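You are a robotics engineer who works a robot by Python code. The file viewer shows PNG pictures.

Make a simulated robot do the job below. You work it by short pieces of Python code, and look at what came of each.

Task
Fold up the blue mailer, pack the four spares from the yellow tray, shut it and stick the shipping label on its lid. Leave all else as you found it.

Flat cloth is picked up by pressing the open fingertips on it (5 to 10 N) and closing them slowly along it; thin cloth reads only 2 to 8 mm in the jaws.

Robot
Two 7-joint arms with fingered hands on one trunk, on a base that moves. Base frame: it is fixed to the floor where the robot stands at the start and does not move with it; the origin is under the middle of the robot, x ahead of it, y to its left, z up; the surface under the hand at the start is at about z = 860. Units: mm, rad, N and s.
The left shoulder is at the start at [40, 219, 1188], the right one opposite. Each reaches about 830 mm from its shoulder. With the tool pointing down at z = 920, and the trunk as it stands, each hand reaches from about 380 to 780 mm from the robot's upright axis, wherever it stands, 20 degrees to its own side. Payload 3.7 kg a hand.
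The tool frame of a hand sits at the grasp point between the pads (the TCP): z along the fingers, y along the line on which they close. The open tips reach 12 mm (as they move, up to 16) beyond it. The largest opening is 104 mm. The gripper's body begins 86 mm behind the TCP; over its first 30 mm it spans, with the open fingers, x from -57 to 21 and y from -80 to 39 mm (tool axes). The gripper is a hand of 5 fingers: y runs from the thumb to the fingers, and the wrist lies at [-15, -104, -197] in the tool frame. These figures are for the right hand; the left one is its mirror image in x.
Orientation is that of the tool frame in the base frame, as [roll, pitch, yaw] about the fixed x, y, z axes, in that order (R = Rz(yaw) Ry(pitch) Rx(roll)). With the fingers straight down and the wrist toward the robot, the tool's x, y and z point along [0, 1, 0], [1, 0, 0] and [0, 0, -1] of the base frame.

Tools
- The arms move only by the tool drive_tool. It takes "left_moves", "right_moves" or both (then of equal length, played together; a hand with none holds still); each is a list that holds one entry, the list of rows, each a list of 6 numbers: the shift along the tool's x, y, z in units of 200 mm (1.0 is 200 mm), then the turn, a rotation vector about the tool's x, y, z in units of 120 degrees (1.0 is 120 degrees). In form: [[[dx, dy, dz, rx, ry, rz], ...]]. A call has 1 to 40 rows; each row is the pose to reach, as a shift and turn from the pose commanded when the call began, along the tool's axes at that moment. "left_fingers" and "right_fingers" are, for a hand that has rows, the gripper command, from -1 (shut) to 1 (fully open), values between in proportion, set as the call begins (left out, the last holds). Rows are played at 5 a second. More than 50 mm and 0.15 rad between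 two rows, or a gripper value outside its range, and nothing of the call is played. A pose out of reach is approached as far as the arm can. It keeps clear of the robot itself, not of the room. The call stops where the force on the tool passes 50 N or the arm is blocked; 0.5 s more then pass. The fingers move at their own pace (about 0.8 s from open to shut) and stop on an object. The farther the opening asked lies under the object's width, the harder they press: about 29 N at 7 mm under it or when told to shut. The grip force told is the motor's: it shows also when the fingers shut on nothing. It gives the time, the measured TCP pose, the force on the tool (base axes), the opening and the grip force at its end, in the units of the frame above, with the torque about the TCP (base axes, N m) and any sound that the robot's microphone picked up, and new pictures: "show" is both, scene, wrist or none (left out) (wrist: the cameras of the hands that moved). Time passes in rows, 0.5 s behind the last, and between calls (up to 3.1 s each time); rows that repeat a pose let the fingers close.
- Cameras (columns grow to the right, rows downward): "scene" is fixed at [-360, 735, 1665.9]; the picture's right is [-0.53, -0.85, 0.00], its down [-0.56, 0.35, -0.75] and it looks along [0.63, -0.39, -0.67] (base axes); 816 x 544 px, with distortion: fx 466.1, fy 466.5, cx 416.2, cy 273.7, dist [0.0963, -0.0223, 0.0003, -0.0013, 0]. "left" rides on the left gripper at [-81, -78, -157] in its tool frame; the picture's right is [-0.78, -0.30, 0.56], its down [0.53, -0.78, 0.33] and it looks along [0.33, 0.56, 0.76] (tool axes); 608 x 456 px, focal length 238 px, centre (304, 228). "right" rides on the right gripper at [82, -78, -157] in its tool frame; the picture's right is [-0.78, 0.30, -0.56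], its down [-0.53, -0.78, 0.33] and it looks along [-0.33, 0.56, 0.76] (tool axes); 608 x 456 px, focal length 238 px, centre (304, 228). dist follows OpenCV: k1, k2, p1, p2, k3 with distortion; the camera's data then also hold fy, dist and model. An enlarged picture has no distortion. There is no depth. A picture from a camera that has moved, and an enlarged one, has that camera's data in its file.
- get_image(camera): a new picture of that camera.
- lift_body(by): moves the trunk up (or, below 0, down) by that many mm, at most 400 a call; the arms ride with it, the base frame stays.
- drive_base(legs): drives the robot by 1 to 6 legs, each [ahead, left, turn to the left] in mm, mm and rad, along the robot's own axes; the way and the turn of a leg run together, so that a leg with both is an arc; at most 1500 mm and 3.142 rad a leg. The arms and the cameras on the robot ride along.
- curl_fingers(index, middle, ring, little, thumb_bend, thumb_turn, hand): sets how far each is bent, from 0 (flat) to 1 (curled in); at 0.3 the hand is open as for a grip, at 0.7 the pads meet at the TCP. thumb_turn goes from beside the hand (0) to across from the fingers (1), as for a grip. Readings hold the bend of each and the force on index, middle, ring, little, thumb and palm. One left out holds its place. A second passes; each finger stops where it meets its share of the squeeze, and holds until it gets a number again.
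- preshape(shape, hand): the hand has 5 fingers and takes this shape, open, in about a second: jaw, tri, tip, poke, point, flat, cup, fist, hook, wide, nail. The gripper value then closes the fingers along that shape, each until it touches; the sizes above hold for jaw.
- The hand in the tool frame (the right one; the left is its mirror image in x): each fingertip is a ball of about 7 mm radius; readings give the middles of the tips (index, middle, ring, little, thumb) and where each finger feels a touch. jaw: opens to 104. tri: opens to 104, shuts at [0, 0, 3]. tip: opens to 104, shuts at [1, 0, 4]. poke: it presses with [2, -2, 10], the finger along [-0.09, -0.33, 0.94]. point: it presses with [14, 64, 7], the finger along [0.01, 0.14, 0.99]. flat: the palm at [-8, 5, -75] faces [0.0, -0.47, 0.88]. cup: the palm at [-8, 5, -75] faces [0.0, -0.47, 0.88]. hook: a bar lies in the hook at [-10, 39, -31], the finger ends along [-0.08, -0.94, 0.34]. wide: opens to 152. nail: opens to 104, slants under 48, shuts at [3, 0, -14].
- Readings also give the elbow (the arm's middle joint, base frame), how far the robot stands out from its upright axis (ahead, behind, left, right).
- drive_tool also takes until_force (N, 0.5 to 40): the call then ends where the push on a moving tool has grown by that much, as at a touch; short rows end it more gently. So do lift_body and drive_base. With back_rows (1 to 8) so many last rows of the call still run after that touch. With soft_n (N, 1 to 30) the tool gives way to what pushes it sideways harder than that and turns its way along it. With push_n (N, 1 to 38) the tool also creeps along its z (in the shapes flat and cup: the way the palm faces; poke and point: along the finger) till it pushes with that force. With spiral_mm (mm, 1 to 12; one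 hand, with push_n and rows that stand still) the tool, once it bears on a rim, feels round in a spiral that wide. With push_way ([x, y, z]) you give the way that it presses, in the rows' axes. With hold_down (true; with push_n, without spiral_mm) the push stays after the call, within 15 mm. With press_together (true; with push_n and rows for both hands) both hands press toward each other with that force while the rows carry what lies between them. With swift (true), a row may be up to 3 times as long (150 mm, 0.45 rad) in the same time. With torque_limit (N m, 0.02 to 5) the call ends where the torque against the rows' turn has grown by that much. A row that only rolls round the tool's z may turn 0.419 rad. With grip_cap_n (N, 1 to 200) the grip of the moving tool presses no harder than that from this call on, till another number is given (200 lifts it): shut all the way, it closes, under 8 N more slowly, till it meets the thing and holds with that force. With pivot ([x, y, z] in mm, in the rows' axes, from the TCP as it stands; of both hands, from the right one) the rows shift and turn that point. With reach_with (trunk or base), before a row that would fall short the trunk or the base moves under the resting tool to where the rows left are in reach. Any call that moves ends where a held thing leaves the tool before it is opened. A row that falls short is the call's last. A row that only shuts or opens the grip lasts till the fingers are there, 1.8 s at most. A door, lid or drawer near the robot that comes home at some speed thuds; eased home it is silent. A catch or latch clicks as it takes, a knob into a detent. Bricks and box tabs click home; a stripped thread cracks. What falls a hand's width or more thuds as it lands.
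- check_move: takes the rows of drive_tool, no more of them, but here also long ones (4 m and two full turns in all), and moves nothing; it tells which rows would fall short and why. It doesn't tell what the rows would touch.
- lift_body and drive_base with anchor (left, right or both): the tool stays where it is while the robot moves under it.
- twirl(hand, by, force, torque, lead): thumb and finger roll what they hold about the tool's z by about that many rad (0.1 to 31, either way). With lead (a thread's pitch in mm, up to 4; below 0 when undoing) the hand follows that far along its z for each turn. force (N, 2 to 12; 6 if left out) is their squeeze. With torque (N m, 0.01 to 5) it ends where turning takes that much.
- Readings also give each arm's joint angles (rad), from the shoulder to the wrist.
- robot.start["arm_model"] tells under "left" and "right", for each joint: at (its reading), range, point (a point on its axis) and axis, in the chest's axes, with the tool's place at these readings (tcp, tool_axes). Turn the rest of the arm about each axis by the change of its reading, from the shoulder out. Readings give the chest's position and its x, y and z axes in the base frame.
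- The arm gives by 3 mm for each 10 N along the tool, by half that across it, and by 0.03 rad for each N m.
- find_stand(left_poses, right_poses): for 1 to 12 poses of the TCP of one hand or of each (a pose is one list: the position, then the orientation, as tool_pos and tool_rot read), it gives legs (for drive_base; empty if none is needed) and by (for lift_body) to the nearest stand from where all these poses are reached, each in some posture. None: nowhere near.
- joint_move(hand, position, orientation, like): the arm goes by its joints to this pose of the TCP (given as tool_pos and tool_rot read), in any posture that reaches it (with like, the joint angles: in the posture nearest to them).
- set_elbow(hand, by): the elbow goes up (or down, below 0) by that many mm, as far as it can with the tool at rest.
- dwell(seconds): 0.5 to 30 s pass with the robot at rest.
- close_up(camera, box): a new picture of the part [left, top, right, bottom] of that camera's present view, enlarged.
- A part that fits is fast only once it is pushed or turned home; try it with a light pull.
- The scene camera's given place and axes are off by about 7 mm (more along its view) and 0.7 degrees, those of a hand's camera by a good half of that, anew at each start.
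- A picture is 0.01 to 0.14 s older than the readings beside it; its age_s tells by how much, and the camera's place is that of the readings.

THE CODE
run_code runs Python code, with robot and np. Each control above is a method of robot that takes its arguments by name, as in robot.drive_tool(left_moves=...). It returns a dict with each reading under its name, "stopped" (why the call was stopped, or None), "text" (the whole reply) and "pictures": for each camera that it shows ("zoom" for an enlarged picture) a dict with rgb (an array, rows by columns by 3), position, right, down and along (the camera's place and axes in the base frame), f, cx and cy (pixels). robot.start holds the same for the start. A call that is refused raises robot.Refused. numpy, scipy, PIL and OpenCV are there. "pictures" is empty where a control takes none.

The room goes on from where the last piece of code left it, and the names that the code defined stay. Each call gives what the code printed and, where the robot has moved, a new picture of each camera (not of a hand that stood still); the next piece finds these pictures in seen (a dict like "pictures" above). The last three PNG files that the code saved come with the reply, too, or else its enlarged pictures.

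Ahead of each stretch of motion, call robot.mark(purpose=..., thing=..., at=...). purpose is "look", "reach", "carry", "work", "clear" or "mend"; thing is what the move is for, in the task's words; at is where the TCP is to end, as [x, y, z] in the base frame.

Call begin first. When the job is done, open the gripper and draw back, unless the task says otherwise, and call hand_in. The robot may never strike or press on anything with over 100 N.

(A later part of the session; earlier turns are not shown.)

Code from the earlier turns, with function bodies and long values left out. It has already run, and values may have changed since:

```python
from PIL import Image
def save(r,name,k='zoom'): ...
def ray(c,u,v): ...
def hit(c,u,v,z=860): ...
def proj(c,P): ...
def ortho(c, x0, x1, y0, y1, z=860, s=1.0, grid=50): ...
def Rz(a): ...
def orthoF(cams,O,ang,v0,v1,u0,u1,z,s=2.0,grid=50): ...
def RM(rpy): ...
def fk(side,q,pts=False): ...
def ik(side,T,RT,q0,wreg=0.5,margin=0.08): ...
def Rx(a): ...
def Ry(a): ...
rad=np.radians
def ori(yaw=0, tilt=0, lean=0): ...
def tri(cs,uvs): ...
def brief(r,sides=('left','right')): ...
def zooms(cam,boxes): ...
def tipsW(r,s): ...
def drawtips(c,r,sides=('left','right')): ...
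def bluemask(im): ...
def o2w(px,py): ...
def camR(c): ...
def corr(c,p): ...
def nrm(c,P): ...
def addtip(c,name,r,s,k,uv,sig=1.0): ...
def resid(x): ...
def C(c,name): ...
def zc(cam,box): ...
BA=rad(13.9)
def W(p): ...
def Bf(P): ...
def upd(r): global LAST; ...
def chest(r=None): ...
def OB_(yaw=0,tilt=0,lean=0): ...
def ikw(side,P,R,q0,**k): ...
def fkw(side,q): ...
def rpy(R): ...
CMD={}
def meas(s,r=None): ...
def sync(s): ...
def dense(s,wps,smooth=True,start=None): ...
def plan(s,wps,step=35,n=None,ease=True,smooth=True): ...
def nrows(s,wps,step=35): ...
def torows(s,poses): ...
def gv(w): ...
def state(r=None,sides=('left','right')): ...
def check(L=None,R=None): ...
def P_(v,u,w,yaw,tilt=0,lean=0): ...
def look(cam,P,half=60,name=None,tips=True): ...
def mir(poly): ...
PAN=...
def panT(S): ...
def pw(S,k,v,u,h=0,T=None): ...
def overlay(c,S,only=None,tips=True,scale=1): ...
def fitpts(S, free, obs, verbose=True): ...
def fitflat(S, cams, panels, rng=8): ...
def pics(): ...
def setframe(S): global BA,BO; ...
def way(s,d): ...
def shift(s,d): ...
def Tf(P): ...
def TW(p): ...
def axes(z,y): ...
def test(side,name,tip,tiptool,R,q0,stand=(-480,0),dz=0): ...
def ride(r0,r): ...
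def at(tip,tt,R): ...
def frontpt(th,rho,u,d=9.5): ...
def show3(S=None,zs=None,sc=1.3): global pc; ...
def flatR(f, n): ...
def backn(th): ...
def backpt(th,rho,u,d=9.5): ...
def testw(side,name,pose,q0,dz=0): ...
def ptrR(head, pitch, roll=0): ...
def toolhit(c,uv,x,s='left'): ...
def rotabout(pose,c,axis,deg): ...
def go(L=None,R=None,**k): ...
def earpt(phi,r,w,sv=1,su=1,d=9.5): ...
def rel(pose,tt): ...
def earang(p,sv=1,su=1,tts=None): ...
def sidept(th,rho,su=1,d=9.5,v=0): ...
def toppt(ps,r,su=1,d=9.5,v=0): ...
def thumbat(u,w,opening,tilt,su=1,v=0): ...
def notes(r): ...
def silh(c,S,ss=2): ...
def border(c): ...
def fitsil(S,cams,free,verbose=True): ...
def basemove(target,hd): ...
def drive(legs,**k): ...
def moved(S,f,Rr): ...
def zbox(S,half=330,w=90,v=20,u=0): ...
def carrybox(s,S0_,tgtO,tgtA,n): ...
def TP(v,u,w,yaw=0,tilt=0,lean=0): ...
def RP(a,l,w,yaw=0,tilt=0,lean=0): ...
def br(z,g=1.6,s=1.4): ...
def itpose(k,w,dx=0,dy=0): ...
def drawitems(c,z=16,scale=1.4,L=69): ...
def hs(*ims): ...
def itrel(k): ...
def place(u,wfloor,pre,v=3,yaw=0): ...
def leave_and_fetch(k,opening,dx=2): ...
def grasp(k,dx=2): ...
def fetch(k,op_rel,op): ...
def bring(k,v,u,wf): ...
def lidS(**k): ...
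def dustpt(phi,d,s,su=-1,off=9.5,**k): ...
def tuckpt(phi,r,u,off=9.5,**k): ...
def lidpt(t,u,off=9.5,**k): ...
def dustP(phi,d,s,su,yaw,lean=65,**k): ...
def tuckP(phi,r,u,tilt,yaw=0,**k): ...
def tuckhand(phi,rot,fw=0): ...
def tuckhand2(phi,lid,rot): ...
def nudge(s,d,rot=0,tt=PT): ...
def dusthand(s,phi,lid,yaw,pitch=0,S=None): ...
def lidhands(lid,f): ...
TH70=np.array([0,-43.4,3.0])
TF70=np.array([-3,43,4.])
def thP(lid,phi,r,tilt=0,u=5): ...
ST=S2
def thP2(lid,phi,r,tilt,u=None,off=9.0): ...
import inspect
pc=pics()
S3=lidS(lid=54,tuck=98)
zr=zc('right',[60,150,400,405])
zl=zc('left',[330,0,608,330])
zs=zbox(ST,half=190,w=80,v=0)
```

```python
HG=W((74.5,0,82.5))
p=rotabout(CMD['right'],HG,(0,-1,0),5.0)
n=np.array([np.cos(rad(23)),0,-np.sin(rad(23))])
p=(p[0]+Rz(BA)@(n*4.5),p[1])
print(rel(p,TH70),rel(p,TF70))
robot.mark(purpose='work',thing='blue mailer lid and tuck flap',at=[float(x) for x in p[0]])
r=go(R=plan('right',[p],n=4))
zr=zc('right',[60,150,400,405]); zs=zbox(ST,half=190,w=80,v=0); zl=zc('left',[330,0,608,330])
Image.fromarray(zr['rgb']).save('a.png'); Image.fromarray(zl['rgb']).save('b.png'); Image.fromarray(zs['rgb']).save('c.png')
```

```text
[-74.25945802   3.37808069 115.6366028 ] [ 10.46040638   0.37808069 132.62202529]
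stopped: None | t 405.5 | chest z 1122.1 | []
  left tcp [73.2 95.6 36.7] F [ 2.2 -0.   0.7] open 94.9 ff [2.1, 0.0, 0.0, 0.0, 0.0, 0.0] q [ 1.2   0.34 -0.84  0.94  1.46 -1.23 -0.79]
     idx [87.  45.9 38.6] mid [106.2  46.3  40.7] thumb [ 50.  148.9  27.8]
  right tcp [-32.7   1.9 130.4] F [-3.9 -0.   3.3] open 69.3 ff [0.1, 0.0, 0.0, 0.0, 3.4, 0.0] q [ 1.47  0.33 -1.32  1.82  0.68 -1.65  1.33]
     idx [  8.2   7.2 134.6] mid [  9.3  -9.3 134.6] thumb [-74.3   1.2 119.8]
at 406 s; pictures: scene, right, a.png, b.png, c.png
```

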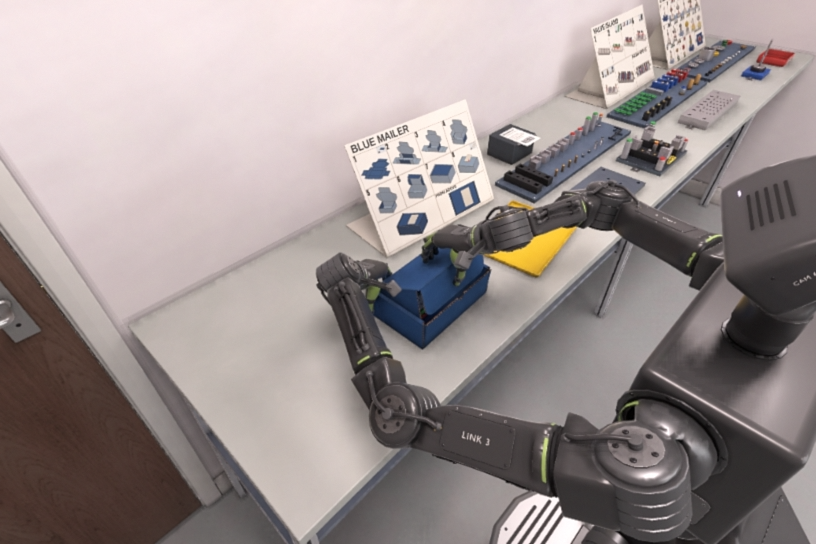

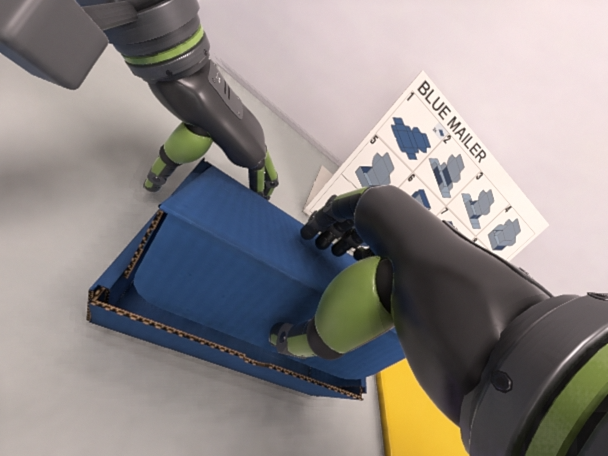

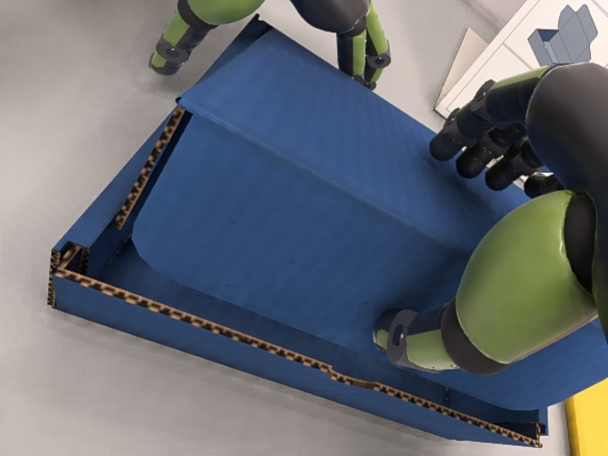

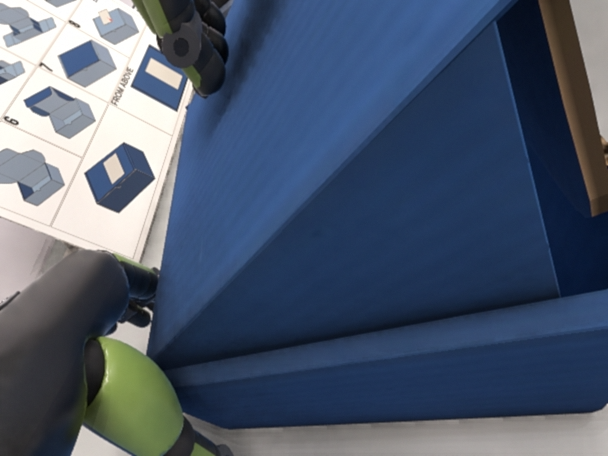

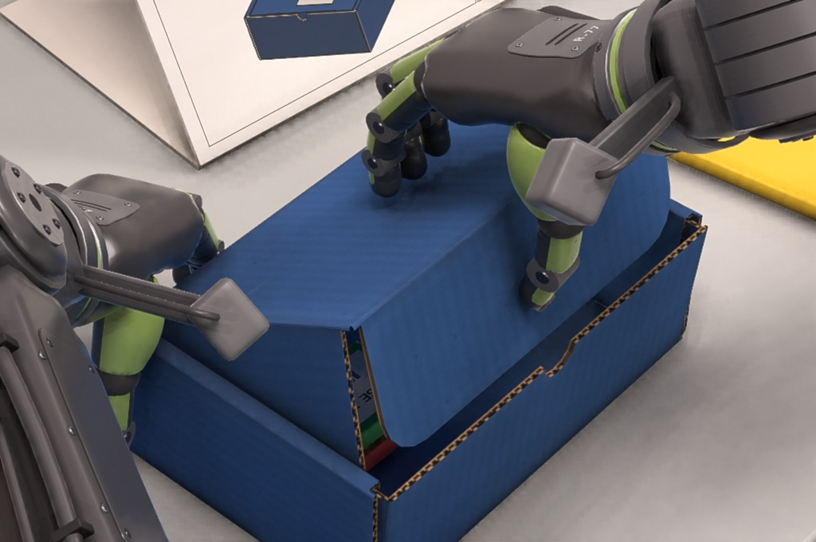

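```python
p=rotabout(CMD['right'],HG,(0,-1,0),8.5)
print(rel(p,TH70),rel(p,TF70))
robot.mark(purpose='work',thing='blue mailer lid and tuck flap',at=[float(x) for x in p[0]])
r=go(R=plan('right',[rotabout(CMD['right'],HG,(0,-1,0),4.25),p],n=5),until_force=8)
zr=zc('right',[60,150,400,405]); zs=zbox(ST,half=190,w=80,v=0); zl=zc('left',[330,0,608,330])
Image.fromarray(zr['rgb']).save('a.png'); Image.fromarray(zl['rgb']).save('b.png'); Image.fromarray(zs['rgb']).save('c.png')
```

```text
[-77.52336555   3.37808069  93.28457794] [  3.75531898   0.37808069 122.60582349]
stopped: None | t 407.3 | chest z 1122.1 | []
  left tcp [73.1 95.6 39.2] F [ 1.9 -1.2  0.6] open 95.5 ff [2.5, 0.1, 0.1, 0.0, 0.0, 0.0] q [ 1.2   0.34 -0.84  0.94  1.46 -1.23 -0.79]
     idx [87.9 48.2 41.1] mid [106.1  46.4  43.2] thumb [ 49.9 148.9  30.3]
  right tcp [-38.    1.1 113.9] F [-3.9  0.3  2.2] open 70.0 ff [0.0, 0.0, 0.1, 0.1, 2.8, 0.1] q [ 1.42  0.36 -1.41  1.94  0.48 -1.65  1.43]
     idx [  1.8   6.6 124.1] mid [  2.9  -9.9 124.3] thumb [-77.4   1.8  95.4]
at 408 s; pictures: scene, right, a.png, b.png, c.png
```

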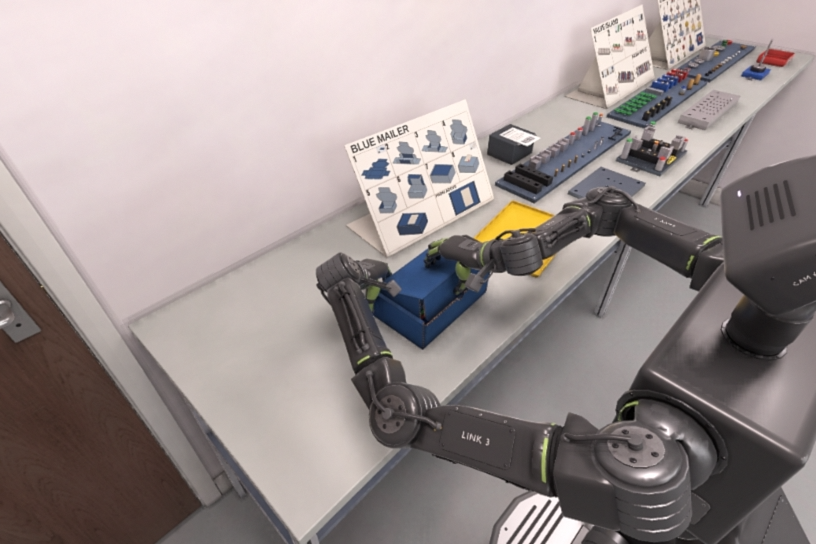

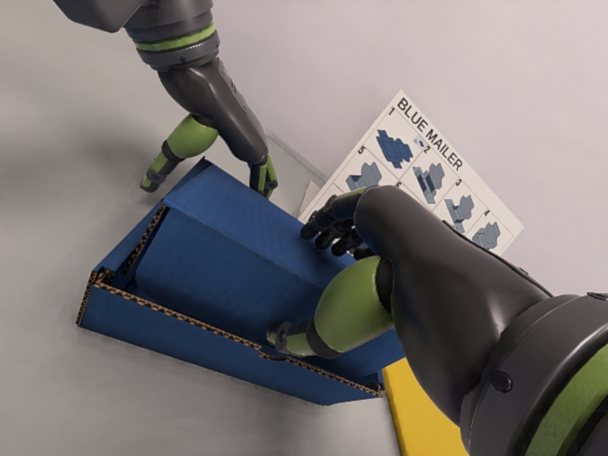

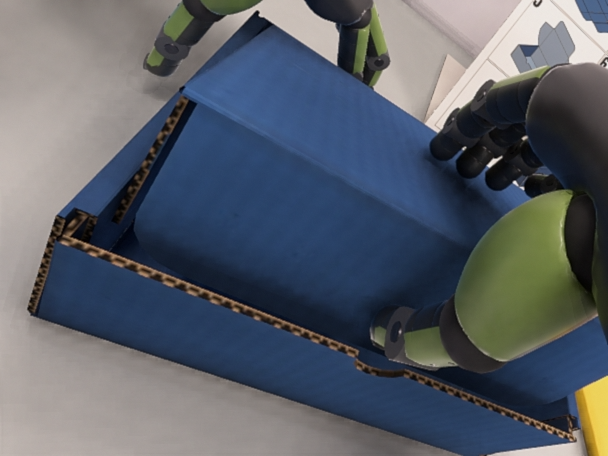

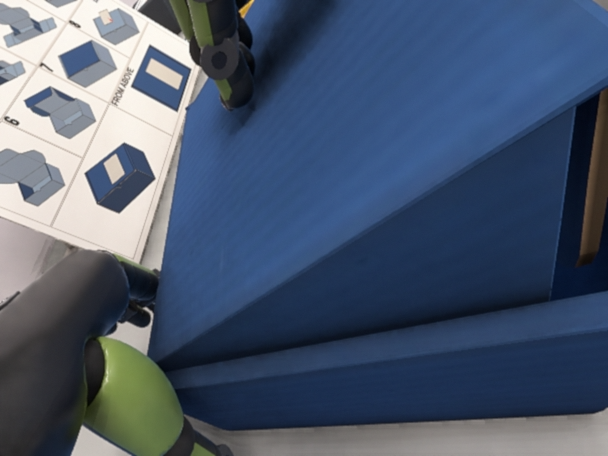

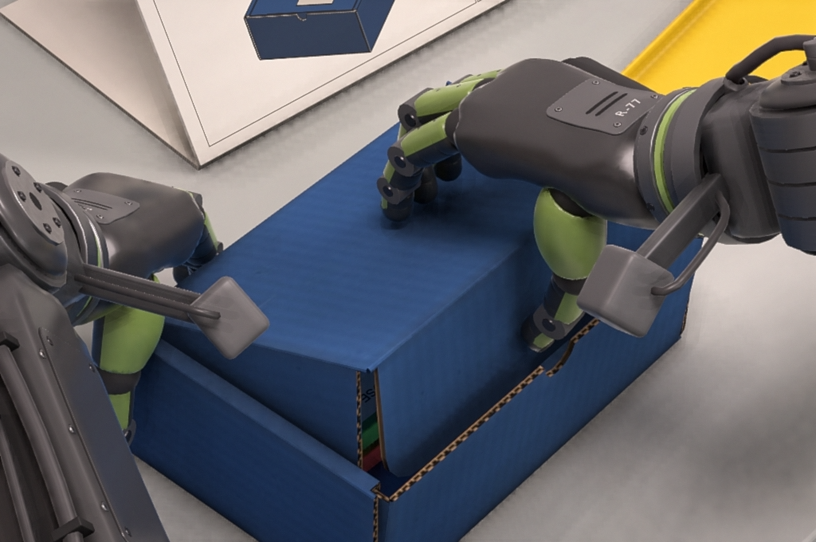

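```python
def fP(lam,tilt,t=82,off=9.5,u=0.4):
    l=rad(lam); F=np.array([76.3-t*np.sin(l)+off*np.cos(l),u,82.5+t*np.cos(l)+off*np.sin(l)])
    return at(F,TF70,OB_(0,tilt,0))
wp=[fP(71,13),fP(76,7),fP(82,2.5),fP(87,0)]
for p in wp: print(np.round(rel(p,TF70),1),np.round(rel(p,TH70),1))
Rr=plan('right',wp,n=10)
print(check(None,Rr))
```

```text
[  1.9   0.4 118.2] [-82.6   3.4  99.7]
[ -1.    0.4 111.6] [-86.8   3.4 102. ]
[ -3.6   0.4 103.3] [-89.9   3.4 100.6]
[-5.1  0.4 96.3] [-91.5   3.4  97.3]
every row is in reach
right fingertips at the last pose, as now bent (base frame): [[274.0, 293.0, 958.0], [279.0, 276.0, 958.0], [283.0, 261.0, 962.0], [286.0, 246.0, 974.0], [193.0, 266.0, 959.0]]
every row is in reach
right fingertips at the last pose, as now bent (base frame): [[274.0, 293.0, 958.0], [279.0, 276.0, 958.0], [283.0, 261.0, 962.0], [286.0, 246.0, 974.0], [193.0, 266.0, 959.0]]
at 410 s; pictures: scene
```

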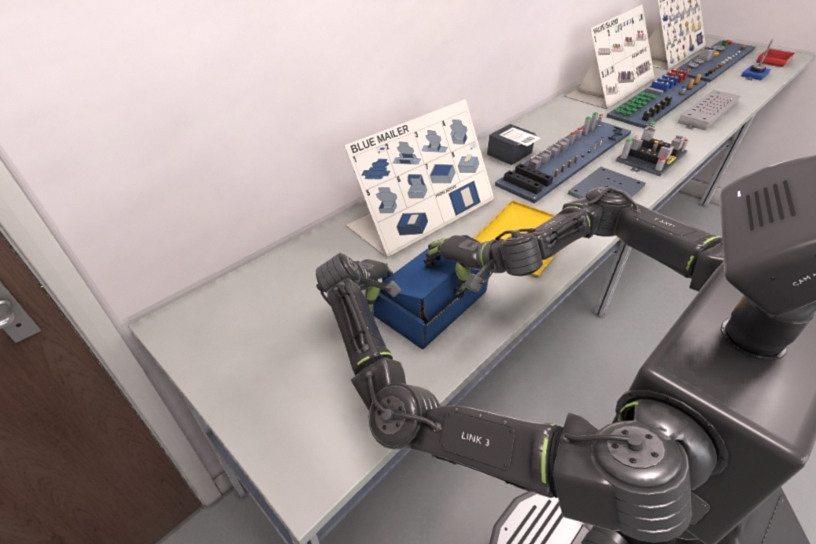

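```python
robot.mark(purpose='work',thing='blue mailer lid',at=[float(x) for x in wp[-1][0]])
r=go(R=Rr,until_force=16)
zr=zc('right',[40,130,400,400]); zs=zbox(ST,half=190,w=80,v=0); zl=zc('left',[280,0,608,330])
Image.fromarray(zr['rgb']).save('a.png'); Image.fromarray(zl['rgb']).save('b.png'); Image.fromarray(zs['rgb']).save('c.png')
```

```text
stopped: None | t 412.1 | chest z 1122.1 | []
  left tcp [74.4 95.2 37. ] F [0.5 0.1 0.4] open 96.3 ff [0.4, 0.0, 0.0, 0.0, 0.0, 0.0] q [ 1.2   0.34 -0.84  0.95  1.46 -1.23 -0.79]
     idx [91.7 39.8 42.2] mid [107.4  46.   41.1] thumb [ 51.4 148.6  28. ]
  right tcp [-46.3   0.8 103.6] F [ 1.6 -0.1  2.6] open 71.4 ff [0.1, 2.6, 0.0, 0.1, 0.1, 0.0] q [ 1.43  0.31 -1.27  1.74  0.83 -1.68  1.26]
     idx [-5.3  6.2 99.6] mid [ -5.6 -10.7 100.8] thumb [-89.    0.4  99.7]
at 412 s; pictures: scene, right, left, a.png, b.png, c.png
```

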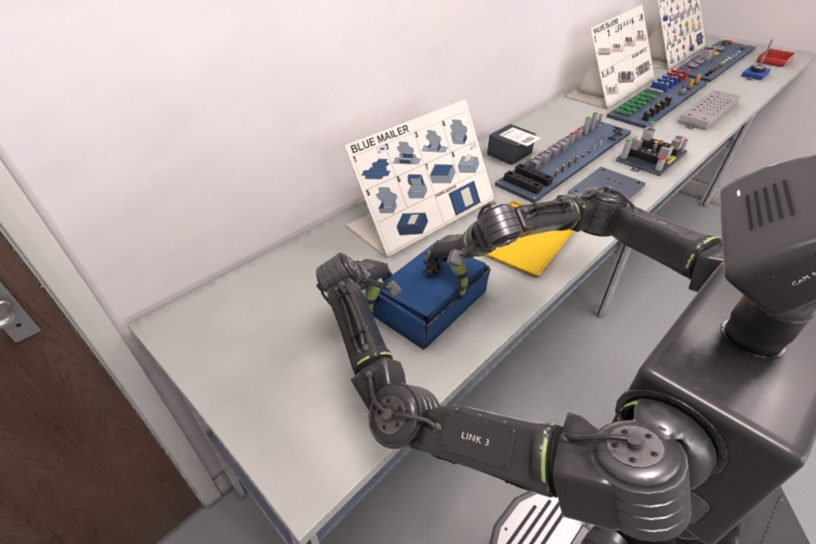

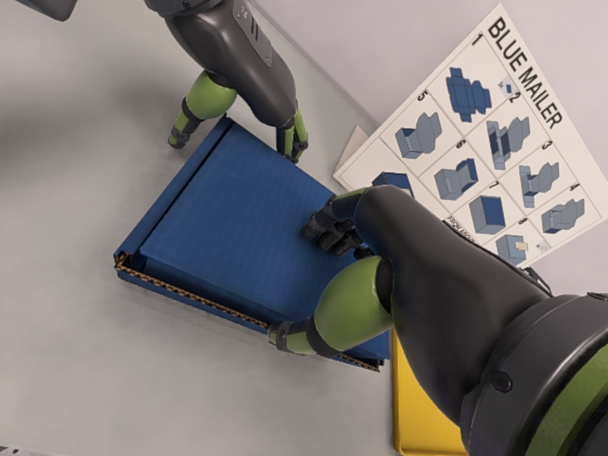

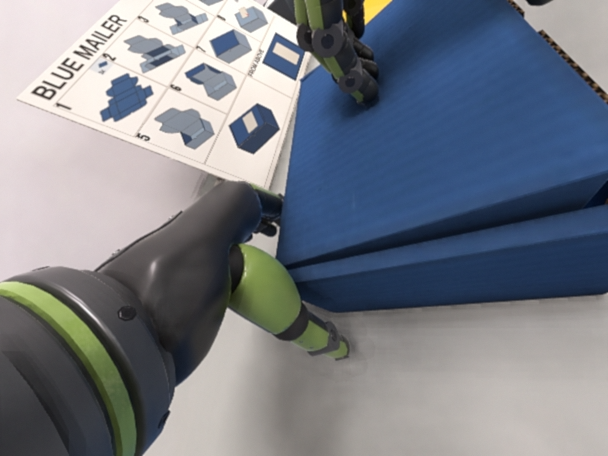

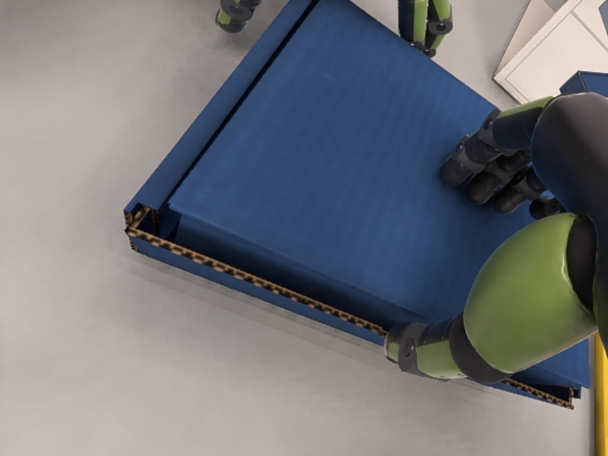

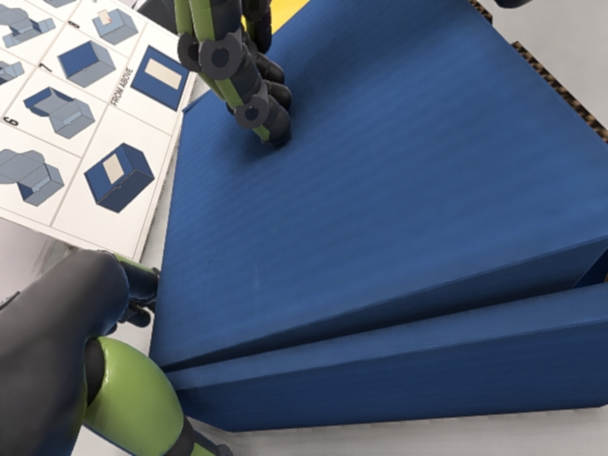

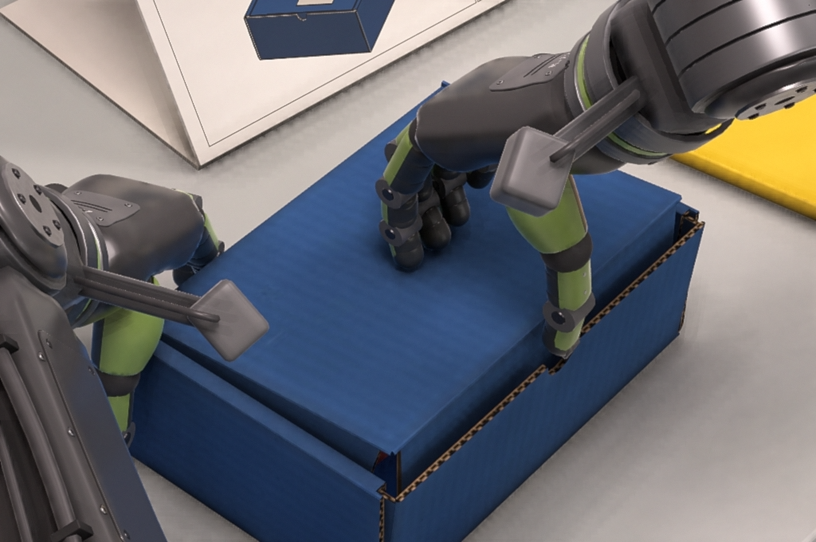

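```python
wp=[fP(90,-1.5),fP(94,-3)]
for p in wp: print(np.round(rel(p,TF70),1),np.round(rel(p,TH70),1))
Rr=plan('right',wp,n=6)
robot.mark(purpose='work',thing='blue mailer lid',at=[float(x) for x in wp[-1][0]])
r=go(R=Rr,until_force=8)
print(r['text'][:600])
zr=zc('right',[40,130,400,400]); zs=zbox(ST,half=190,w=80,v=0); zl=zc('left',[280,0,608,330])
Image.fromarray(zr['rgb']).save('a.png'); Image.fromarray(zl['rgb']).save('b.png'); Image.fromarray(zs['rgb']).save('c.png')
```

```text
[-5.7  0.4 92. ] [-92.    3.4  95.3]
[-6.2  0.4 86.3] [-92.4   3.4  91.8]
stopped: None | t 414.1 | chest z 1120.0 | []
  left tcp [74.4 95.3 37.2] F [1.1 0.6 1.1] open 97.0 ff [1.0, 0.0, 0.0, 0.0, 0.0, 0.0] q [ 1.21  0.35 -0.86  0.95  1.48 -1.22 -0.78]
     idx [91.2 41.  42.6] mid [107.5  46.1  41.3] thumb [ 51.3 148.6  28.2]
  right tcp [-47.8   2.2  95. ] F [-0.3  0.8  3.3] open 71.5 ff [0.0, 3.1, 0.1, 0.0, 0.0, 0.1] q [ 1.45  0.3  -1.3   1.7   0.89 -1.67  1.26]
     idx [-7.1  7.4 89. ] mid [-5.8 -9.1 89. ] thumb [-90.6   2.   93.2]
clock: 414.1
left_tool_pos: [330.2, 398.1, 897.2]
left_tool_rot: [3.001, 0.002, 0.659]
left_contact_force: [0.9, 0.8, 1.1]
left_ft_torque: [0.0, 0.03, 0.02]
left_gripper_width: 97.0
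left_gripper_force: 0.1
left_shape: jaw
left_bend: [0.3, 0.3, 0.3, 0.31, 0.35, 0.97]
left_finger forces: [1.0, 0.0, 0.0, 0.0, 0.0, 0.0]
left_fingertips: [[-6.2, 56.7, 2.6], [10.8, 58.3, 4.1], [27.4, 60.1, -0.1], [43.5, 56.3, -18.7], [-0.1, -58.8, 0.8]]
left_touch: [[-17.1, 38.7, -39.9], -, -, -, -]
left_joint angles: [1.211, 0.347, -0.864, 0.949, 1.484, -1.218, -0.785]
left_elbow: [-28.1, 538.0, 1023.0]
right_tool_
at 414 s; pictures: scene, right, a.png, b.png, c.png
```

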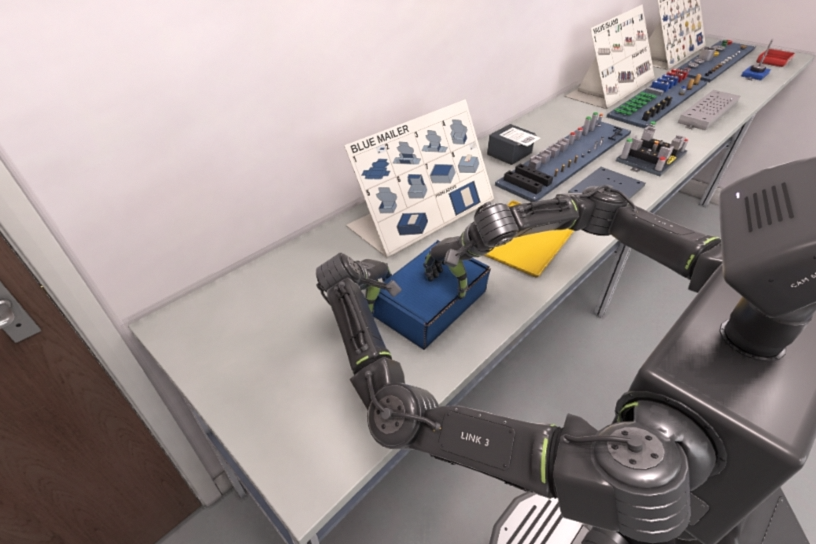

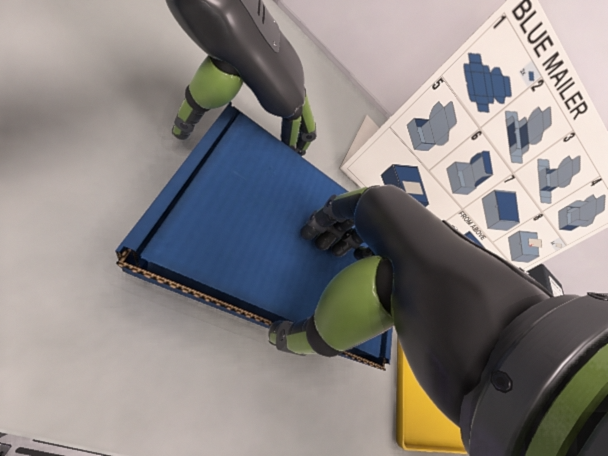

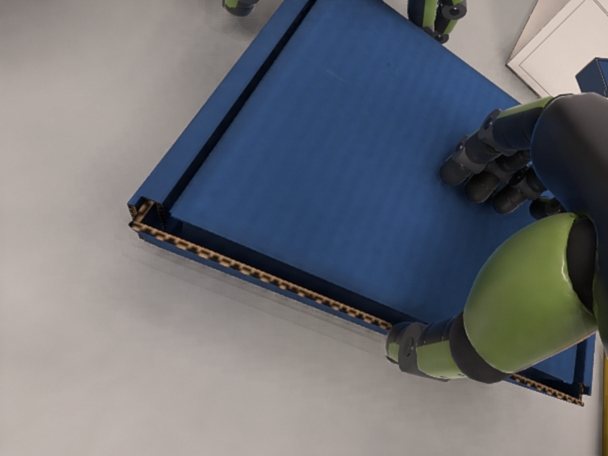

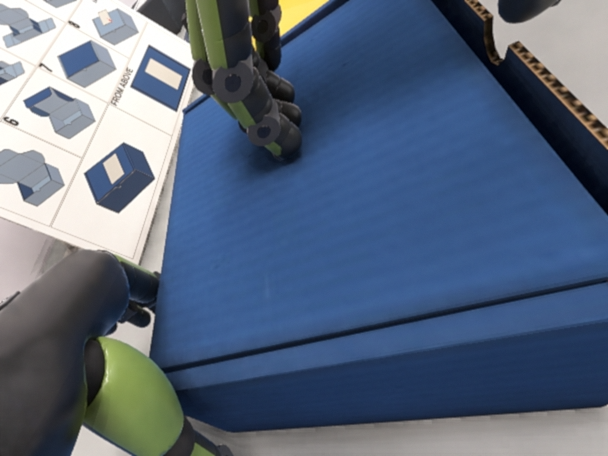

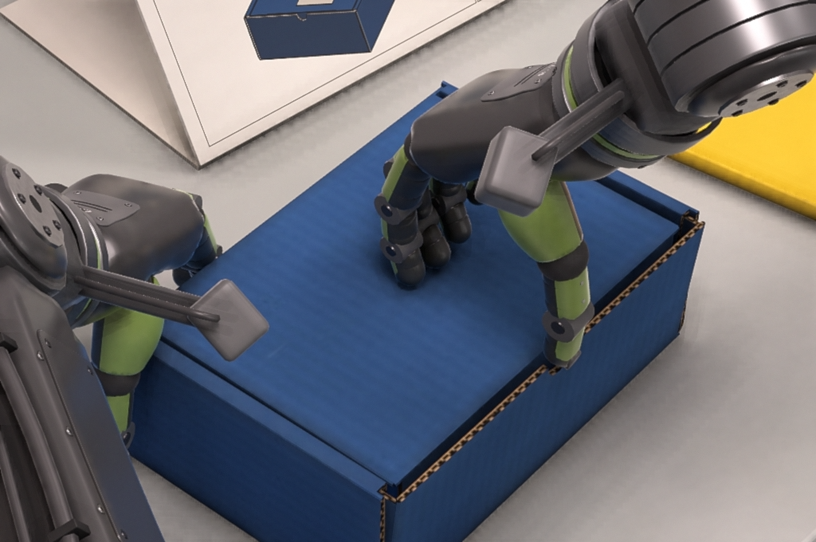

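```python
wp=[fP(100,-7)]
for p in wp: print(np.round(rel(p,TF70),1),np.round(rel(p,TH70),1))
Rr=plan('right',wp,n=6)
robot.mark(purpose='work',thing='blue mailer lid',at=[float(x) for x in wp[-1][0]])
r=go(R=Rr,until_force=6)
print([l for l in r['text'].split('\n') if 'sound' in l or 'click' in l or 'hear' in l])
zr=zc('right',[40,130,400,400]); zs=zbox(ST,half=190,w=80,v=0); zl=zc('left',[280,0,608,330])
Image.fromarray(zr['rgb']).save('a.png'); Image.fromarray(zl['rgb']).save('b.png'); Image.fromarray(zs['rgb']).save('c.png')
```

```text
[-6.1  0.4 77.6] [-91.7   3.4  89.1]
stopped: stopped in row 5 (right hand): the force on the tool changed by as much as was asked; the commanded pose now lies on the row's line, as far along as the tool got | t 415.9 | chest z 1119.9 | []
  left tcp [74.5 95.2 37.1] F [ 1.4 -0.5  0.1] open 97.4 ff [0.8, 0.0, 0.1, 0.1, 0.0, 0.0] q [ 1.21  0.35 -0.86  0.95  1.48 -1.22 -0.78]
     idx [91.8 38.9 42. ] mid [107.5  45.9  41.2] thumb [ 51.4 148.5  28.1]
  right tcp [-47.6   1.5  97.7] F [-0.1  1.4  3.6] open 72.4 ff [0.0, 3.0, 0.0, 0.0, 0.0, 0.0] q [ 1.45  0.3  -1.28  1.67  0.93 -1.68  1.23]
     idx [-7.1  6.7 90.1] mid [ -5.8 -10.6  90.2] thumb [-90.4   1.2  97.6]
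[]
at 416 s; pictures: scene, a.png, b.png, c.png
```

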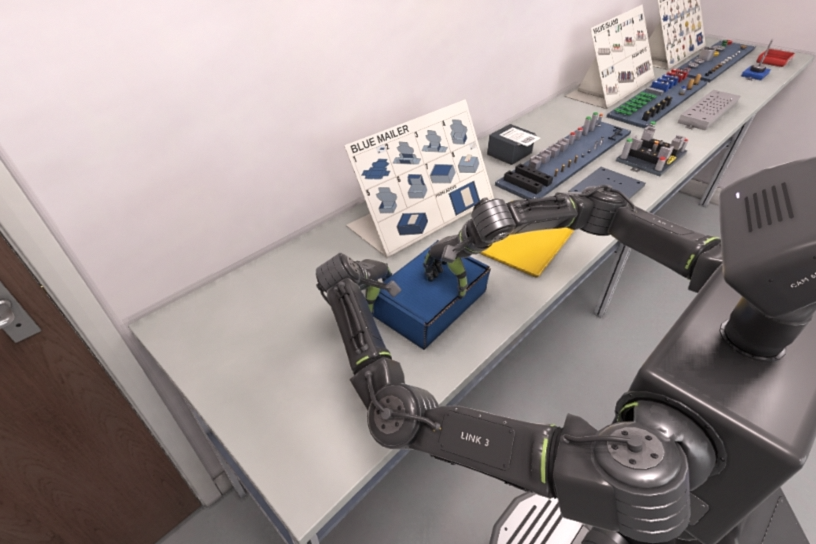

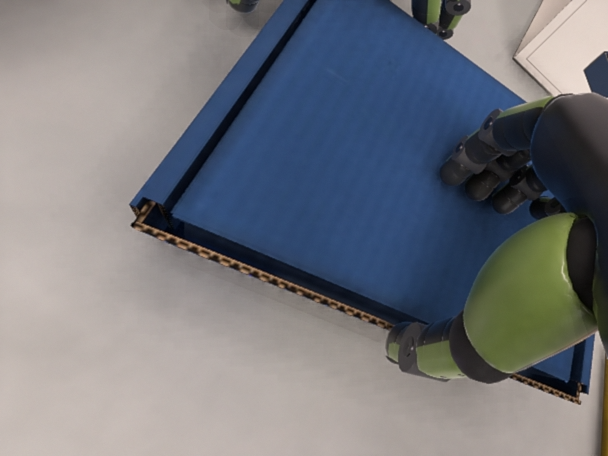

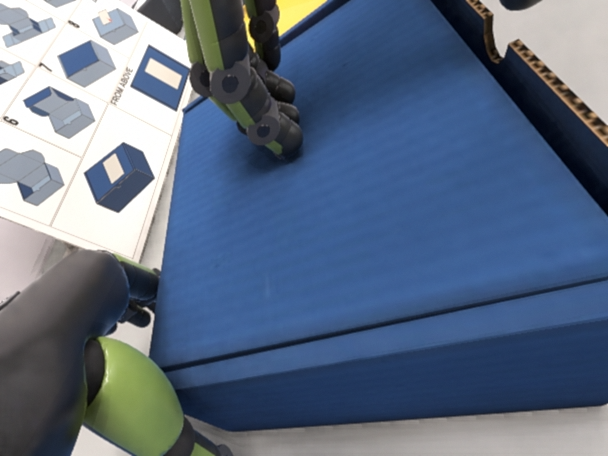

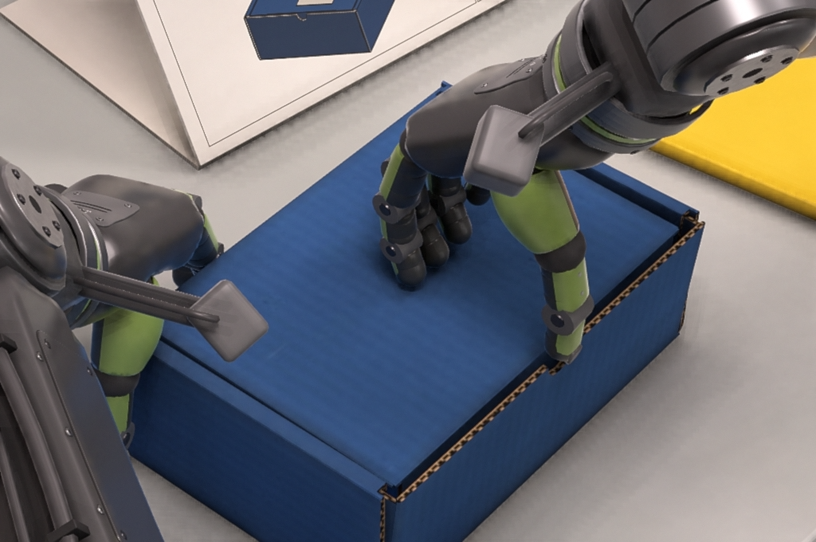

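```python
p=shift('right',(-4,0,35))
robot.mark(purpose='clear',thing='blue mailer lid',at=[float(x) for x in p[0]])
r=go(R=plan('right',[shift('right',(0,0,10)),p],n=5))
zr=zc('right',[60,130,420,400]); zs=zbox(ST,half=190,w=80,v=0); zl=zc('left',[280,0,608,330])
Image.fromarray(zr['rgb']).save('a.png'); Image.fromarray(zl['rgb']).save('b.png'); Image.fromarray(zs['rgb']).save('c.png')
```

```text
stopped: None | t 417.4 | chest z 1120.0 | []
  left tcp [74.7 95.6 36.6] F [ 0.3  0.1 -0.3] open 95.3 ff [0.1, 0.0, 0.0, 0.0, 0.1, 0.0] q [ 1.21  0.35 -0.86  0.95  1.48 -1.22 -0.79]
     idx [91.9 40.  42.2] mid [107.7  46.3  40.7] thumb [ 51.6 148.9  27.6]
  right tcp [-52.9   1.2 129.9] F [-0.8  0.3  0. ] open 71.4 ff [0.0, 0.1, 0.0, 0.1, 0.0, 0.0] q [ 1.5   0.28 -1.23  1.65  0.98 -1.74  1.21]
     idx [-12.6   6.5 121.6] mid [-11.1 -10.2 122.2] thumb [-95.7   0.8 130.5]
at 418 s; pictures: scene, right, a.png, b.png, c.png
```

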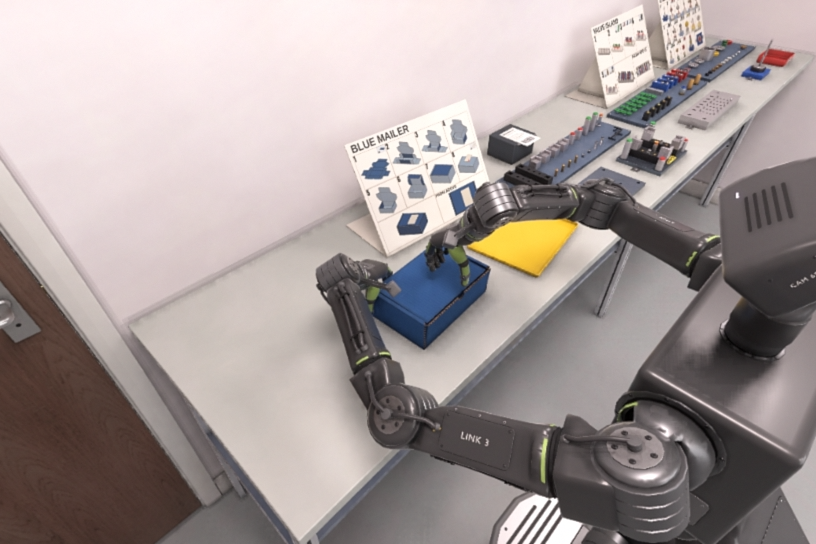

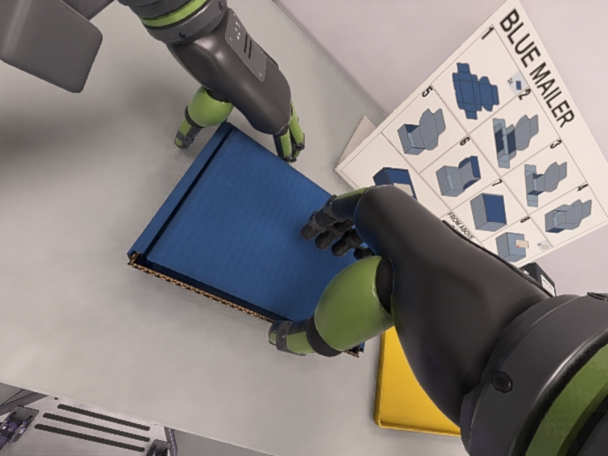

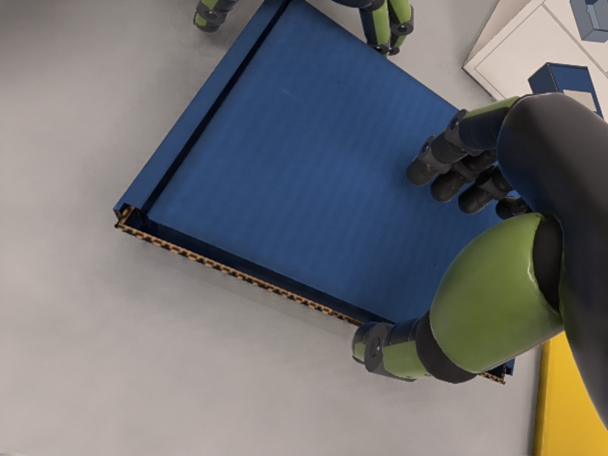

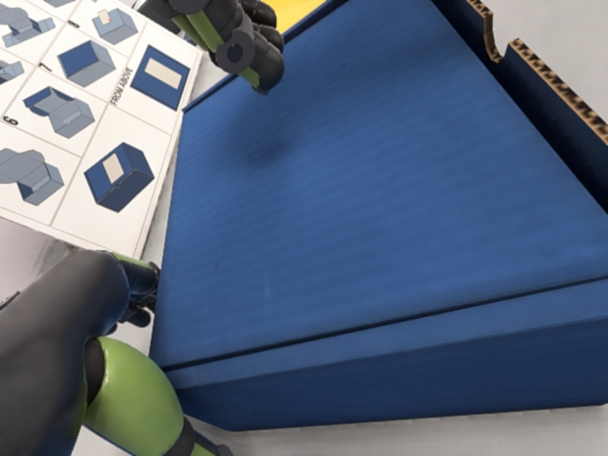

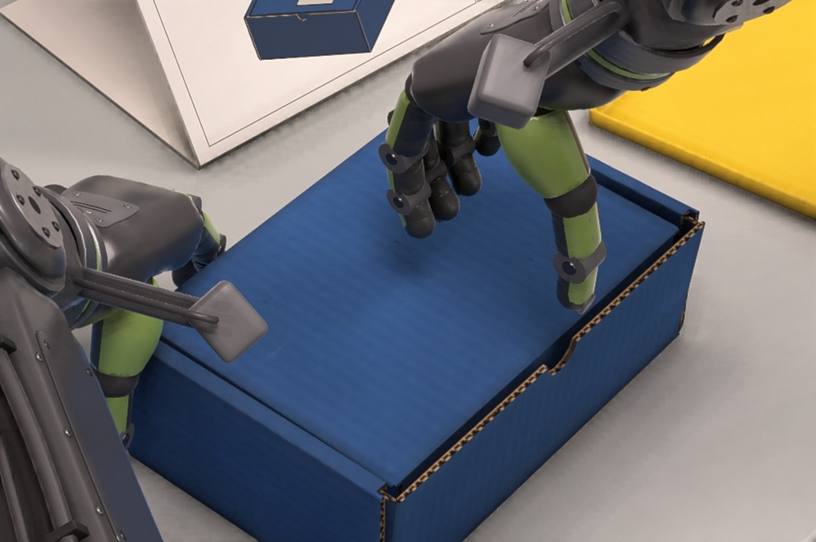

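```python
S3=lidS(lid=91,tuck=88)
zs=zbox(ST,half=190,w=60,v=0); pc=pics()
S4=fitsil(S3,[zs,pc['left'],pc['right']],['x','y','a','front'])
Image.fromarray(overlay(zs,S4,only=['front','lid','outL','outR','back','strL','strR'])).save('a.png')
Image.fromarray(np.hstack([overlay(pc[k],S4,only=['front','lid','outL','outR','back','strL','strR'],scale=1.3) for k in ('left','right')])).save('b.png')
z=zc('scene',[470,110,560,170]); Image.fromarray(z['rgb']).save('c.png'); ZL2=z
```

```text
fit {'x': 280.1, 'y': 286.2, 'a': 17.2, 'front': 86.5} n 373 inliers 0.78
at 422 s; pictures: a.png, b.png, c.png
```

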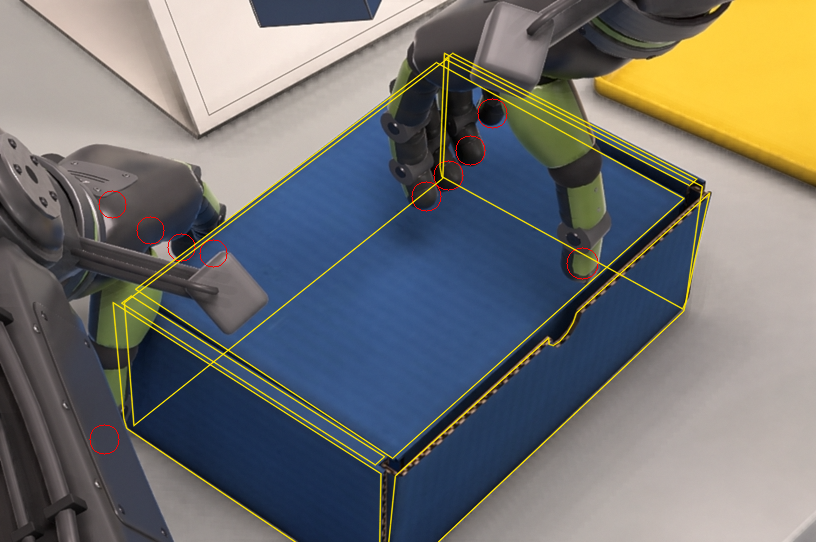

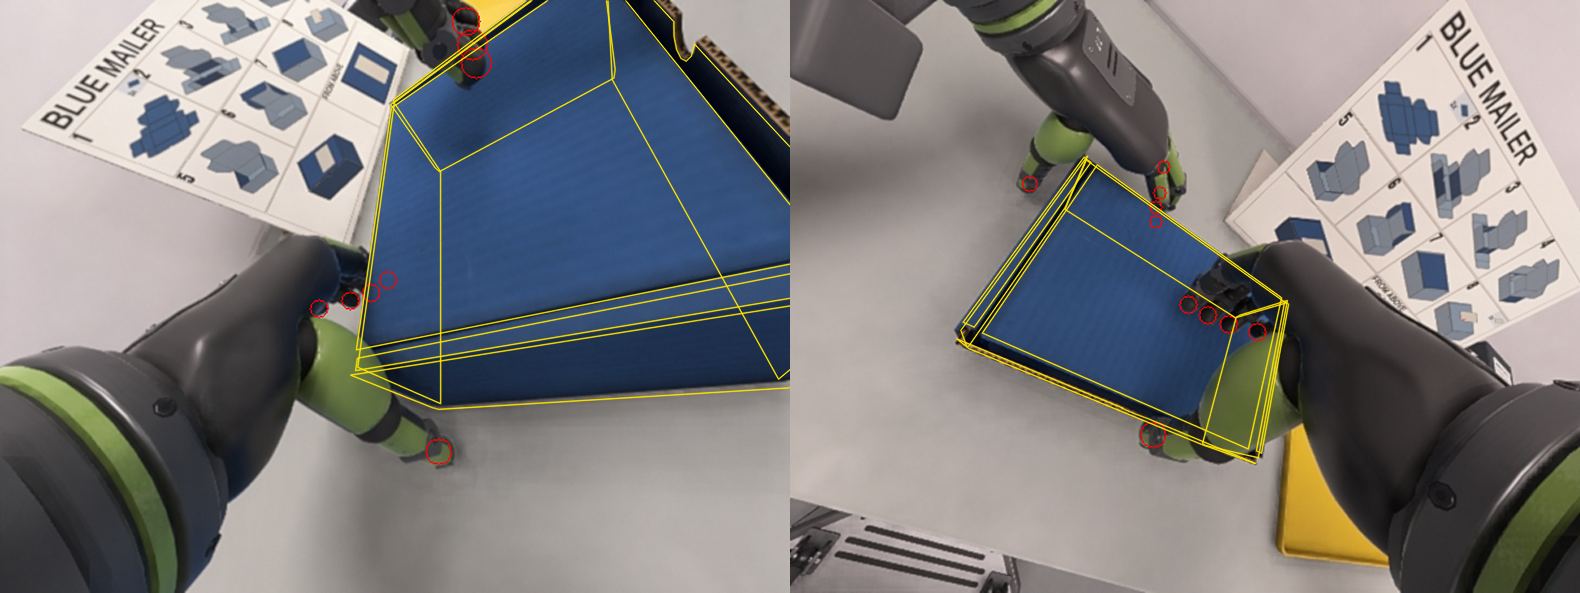

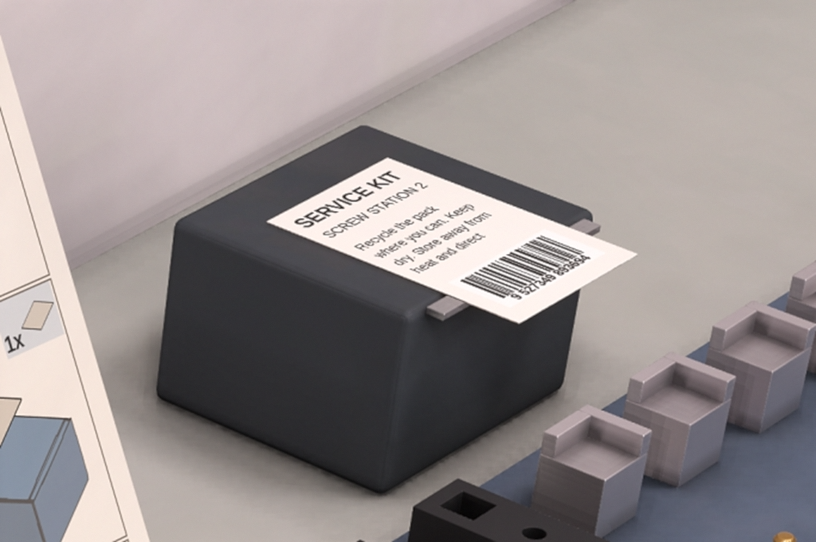

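```python
z=ZL2
for nm,uv in dict(FLb=(382,493),BLb=(157,397),FRb=(563,393)).items(): print(nm,np.round(Tf(hit(z,*uv,862)),1))
for h in (70,80,85,90,95,100,110):
    print(h,[np.round(Tf(hit(z,*uv,860+h))[:2]).tolist() for uv in [(412,310),(176,222),(362,125)]],'label',[np.round(Tf(hit(z,*uv,860+h))[:2]).tolist() for uv in [(267,220),(388,158),(637,254),(520,322)]])
z1=zc('scene',[480,90,700,230]); z2=zc('scene',[600,0,816,140]); z3=zc('scene',[345,95,500,255])
Image.fromarray(z1['rgb']).save('a.png'); Image.fromarray(z2['rgb']).save('b.png'); Image.fromarray(z3['rgb']).save('c.png')
```

```text
FLb [ 219.  -906.5    2. ]
BLb [ 325.2 -907.3    2. ]
FRb [  213.6 -1019.2     2. ]
70 [[225.0, -918.0], [330.0, -915.0], [329.0, -1032.0]] label [[307.0, -940.0], [305.0, -1015.0], [190.0, -1013.0], [191.0, -937.0]]
80 [[215.0, -900.0], [319.0, -897.0], [317.0, -1014.0]] label [[295.0, -922.0], [293.0, -997.0], [180.0, -994.0], [181.0, -920.0]]
85 [[209.0, -892.0], [313.0, -889.0], [311.0, -1004.0]] label [[289.0, -913.0], [287.0, -987.0], [175.0, -985.0], [176.0, -911.0]]
90 [[204.0, -883.0], [307.0, -880.0], [305.0, -995.0]] label [[284.0, -905.0], [282.0, -978.0], [170.0, -976.0], [171.0, -902.0]]
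95 [[199.0, -874.0], [301.0, -871.0], [299.0, -985.0]] label [[278.0, -896.0], [276.0, -969.0], [165.0, -967.0], [166.0, -893.0]]
100 [[194.0, -866.0], [295.0, -863.0], [294.0, -976.0]] label [[272.0, -887.0], [270.0, -959.0], [160.0, -957.0], [161.0, -885.0]]
110 [[183.0, -848.0], [283.0, -845.0], [282.0, -957.0]] label [[261.0, -869.0], [259.0, -941.0], [150.0, -939.0], [151.0, -867.0]]
at 424 s; pictures: a.png, b.png, c.png
```

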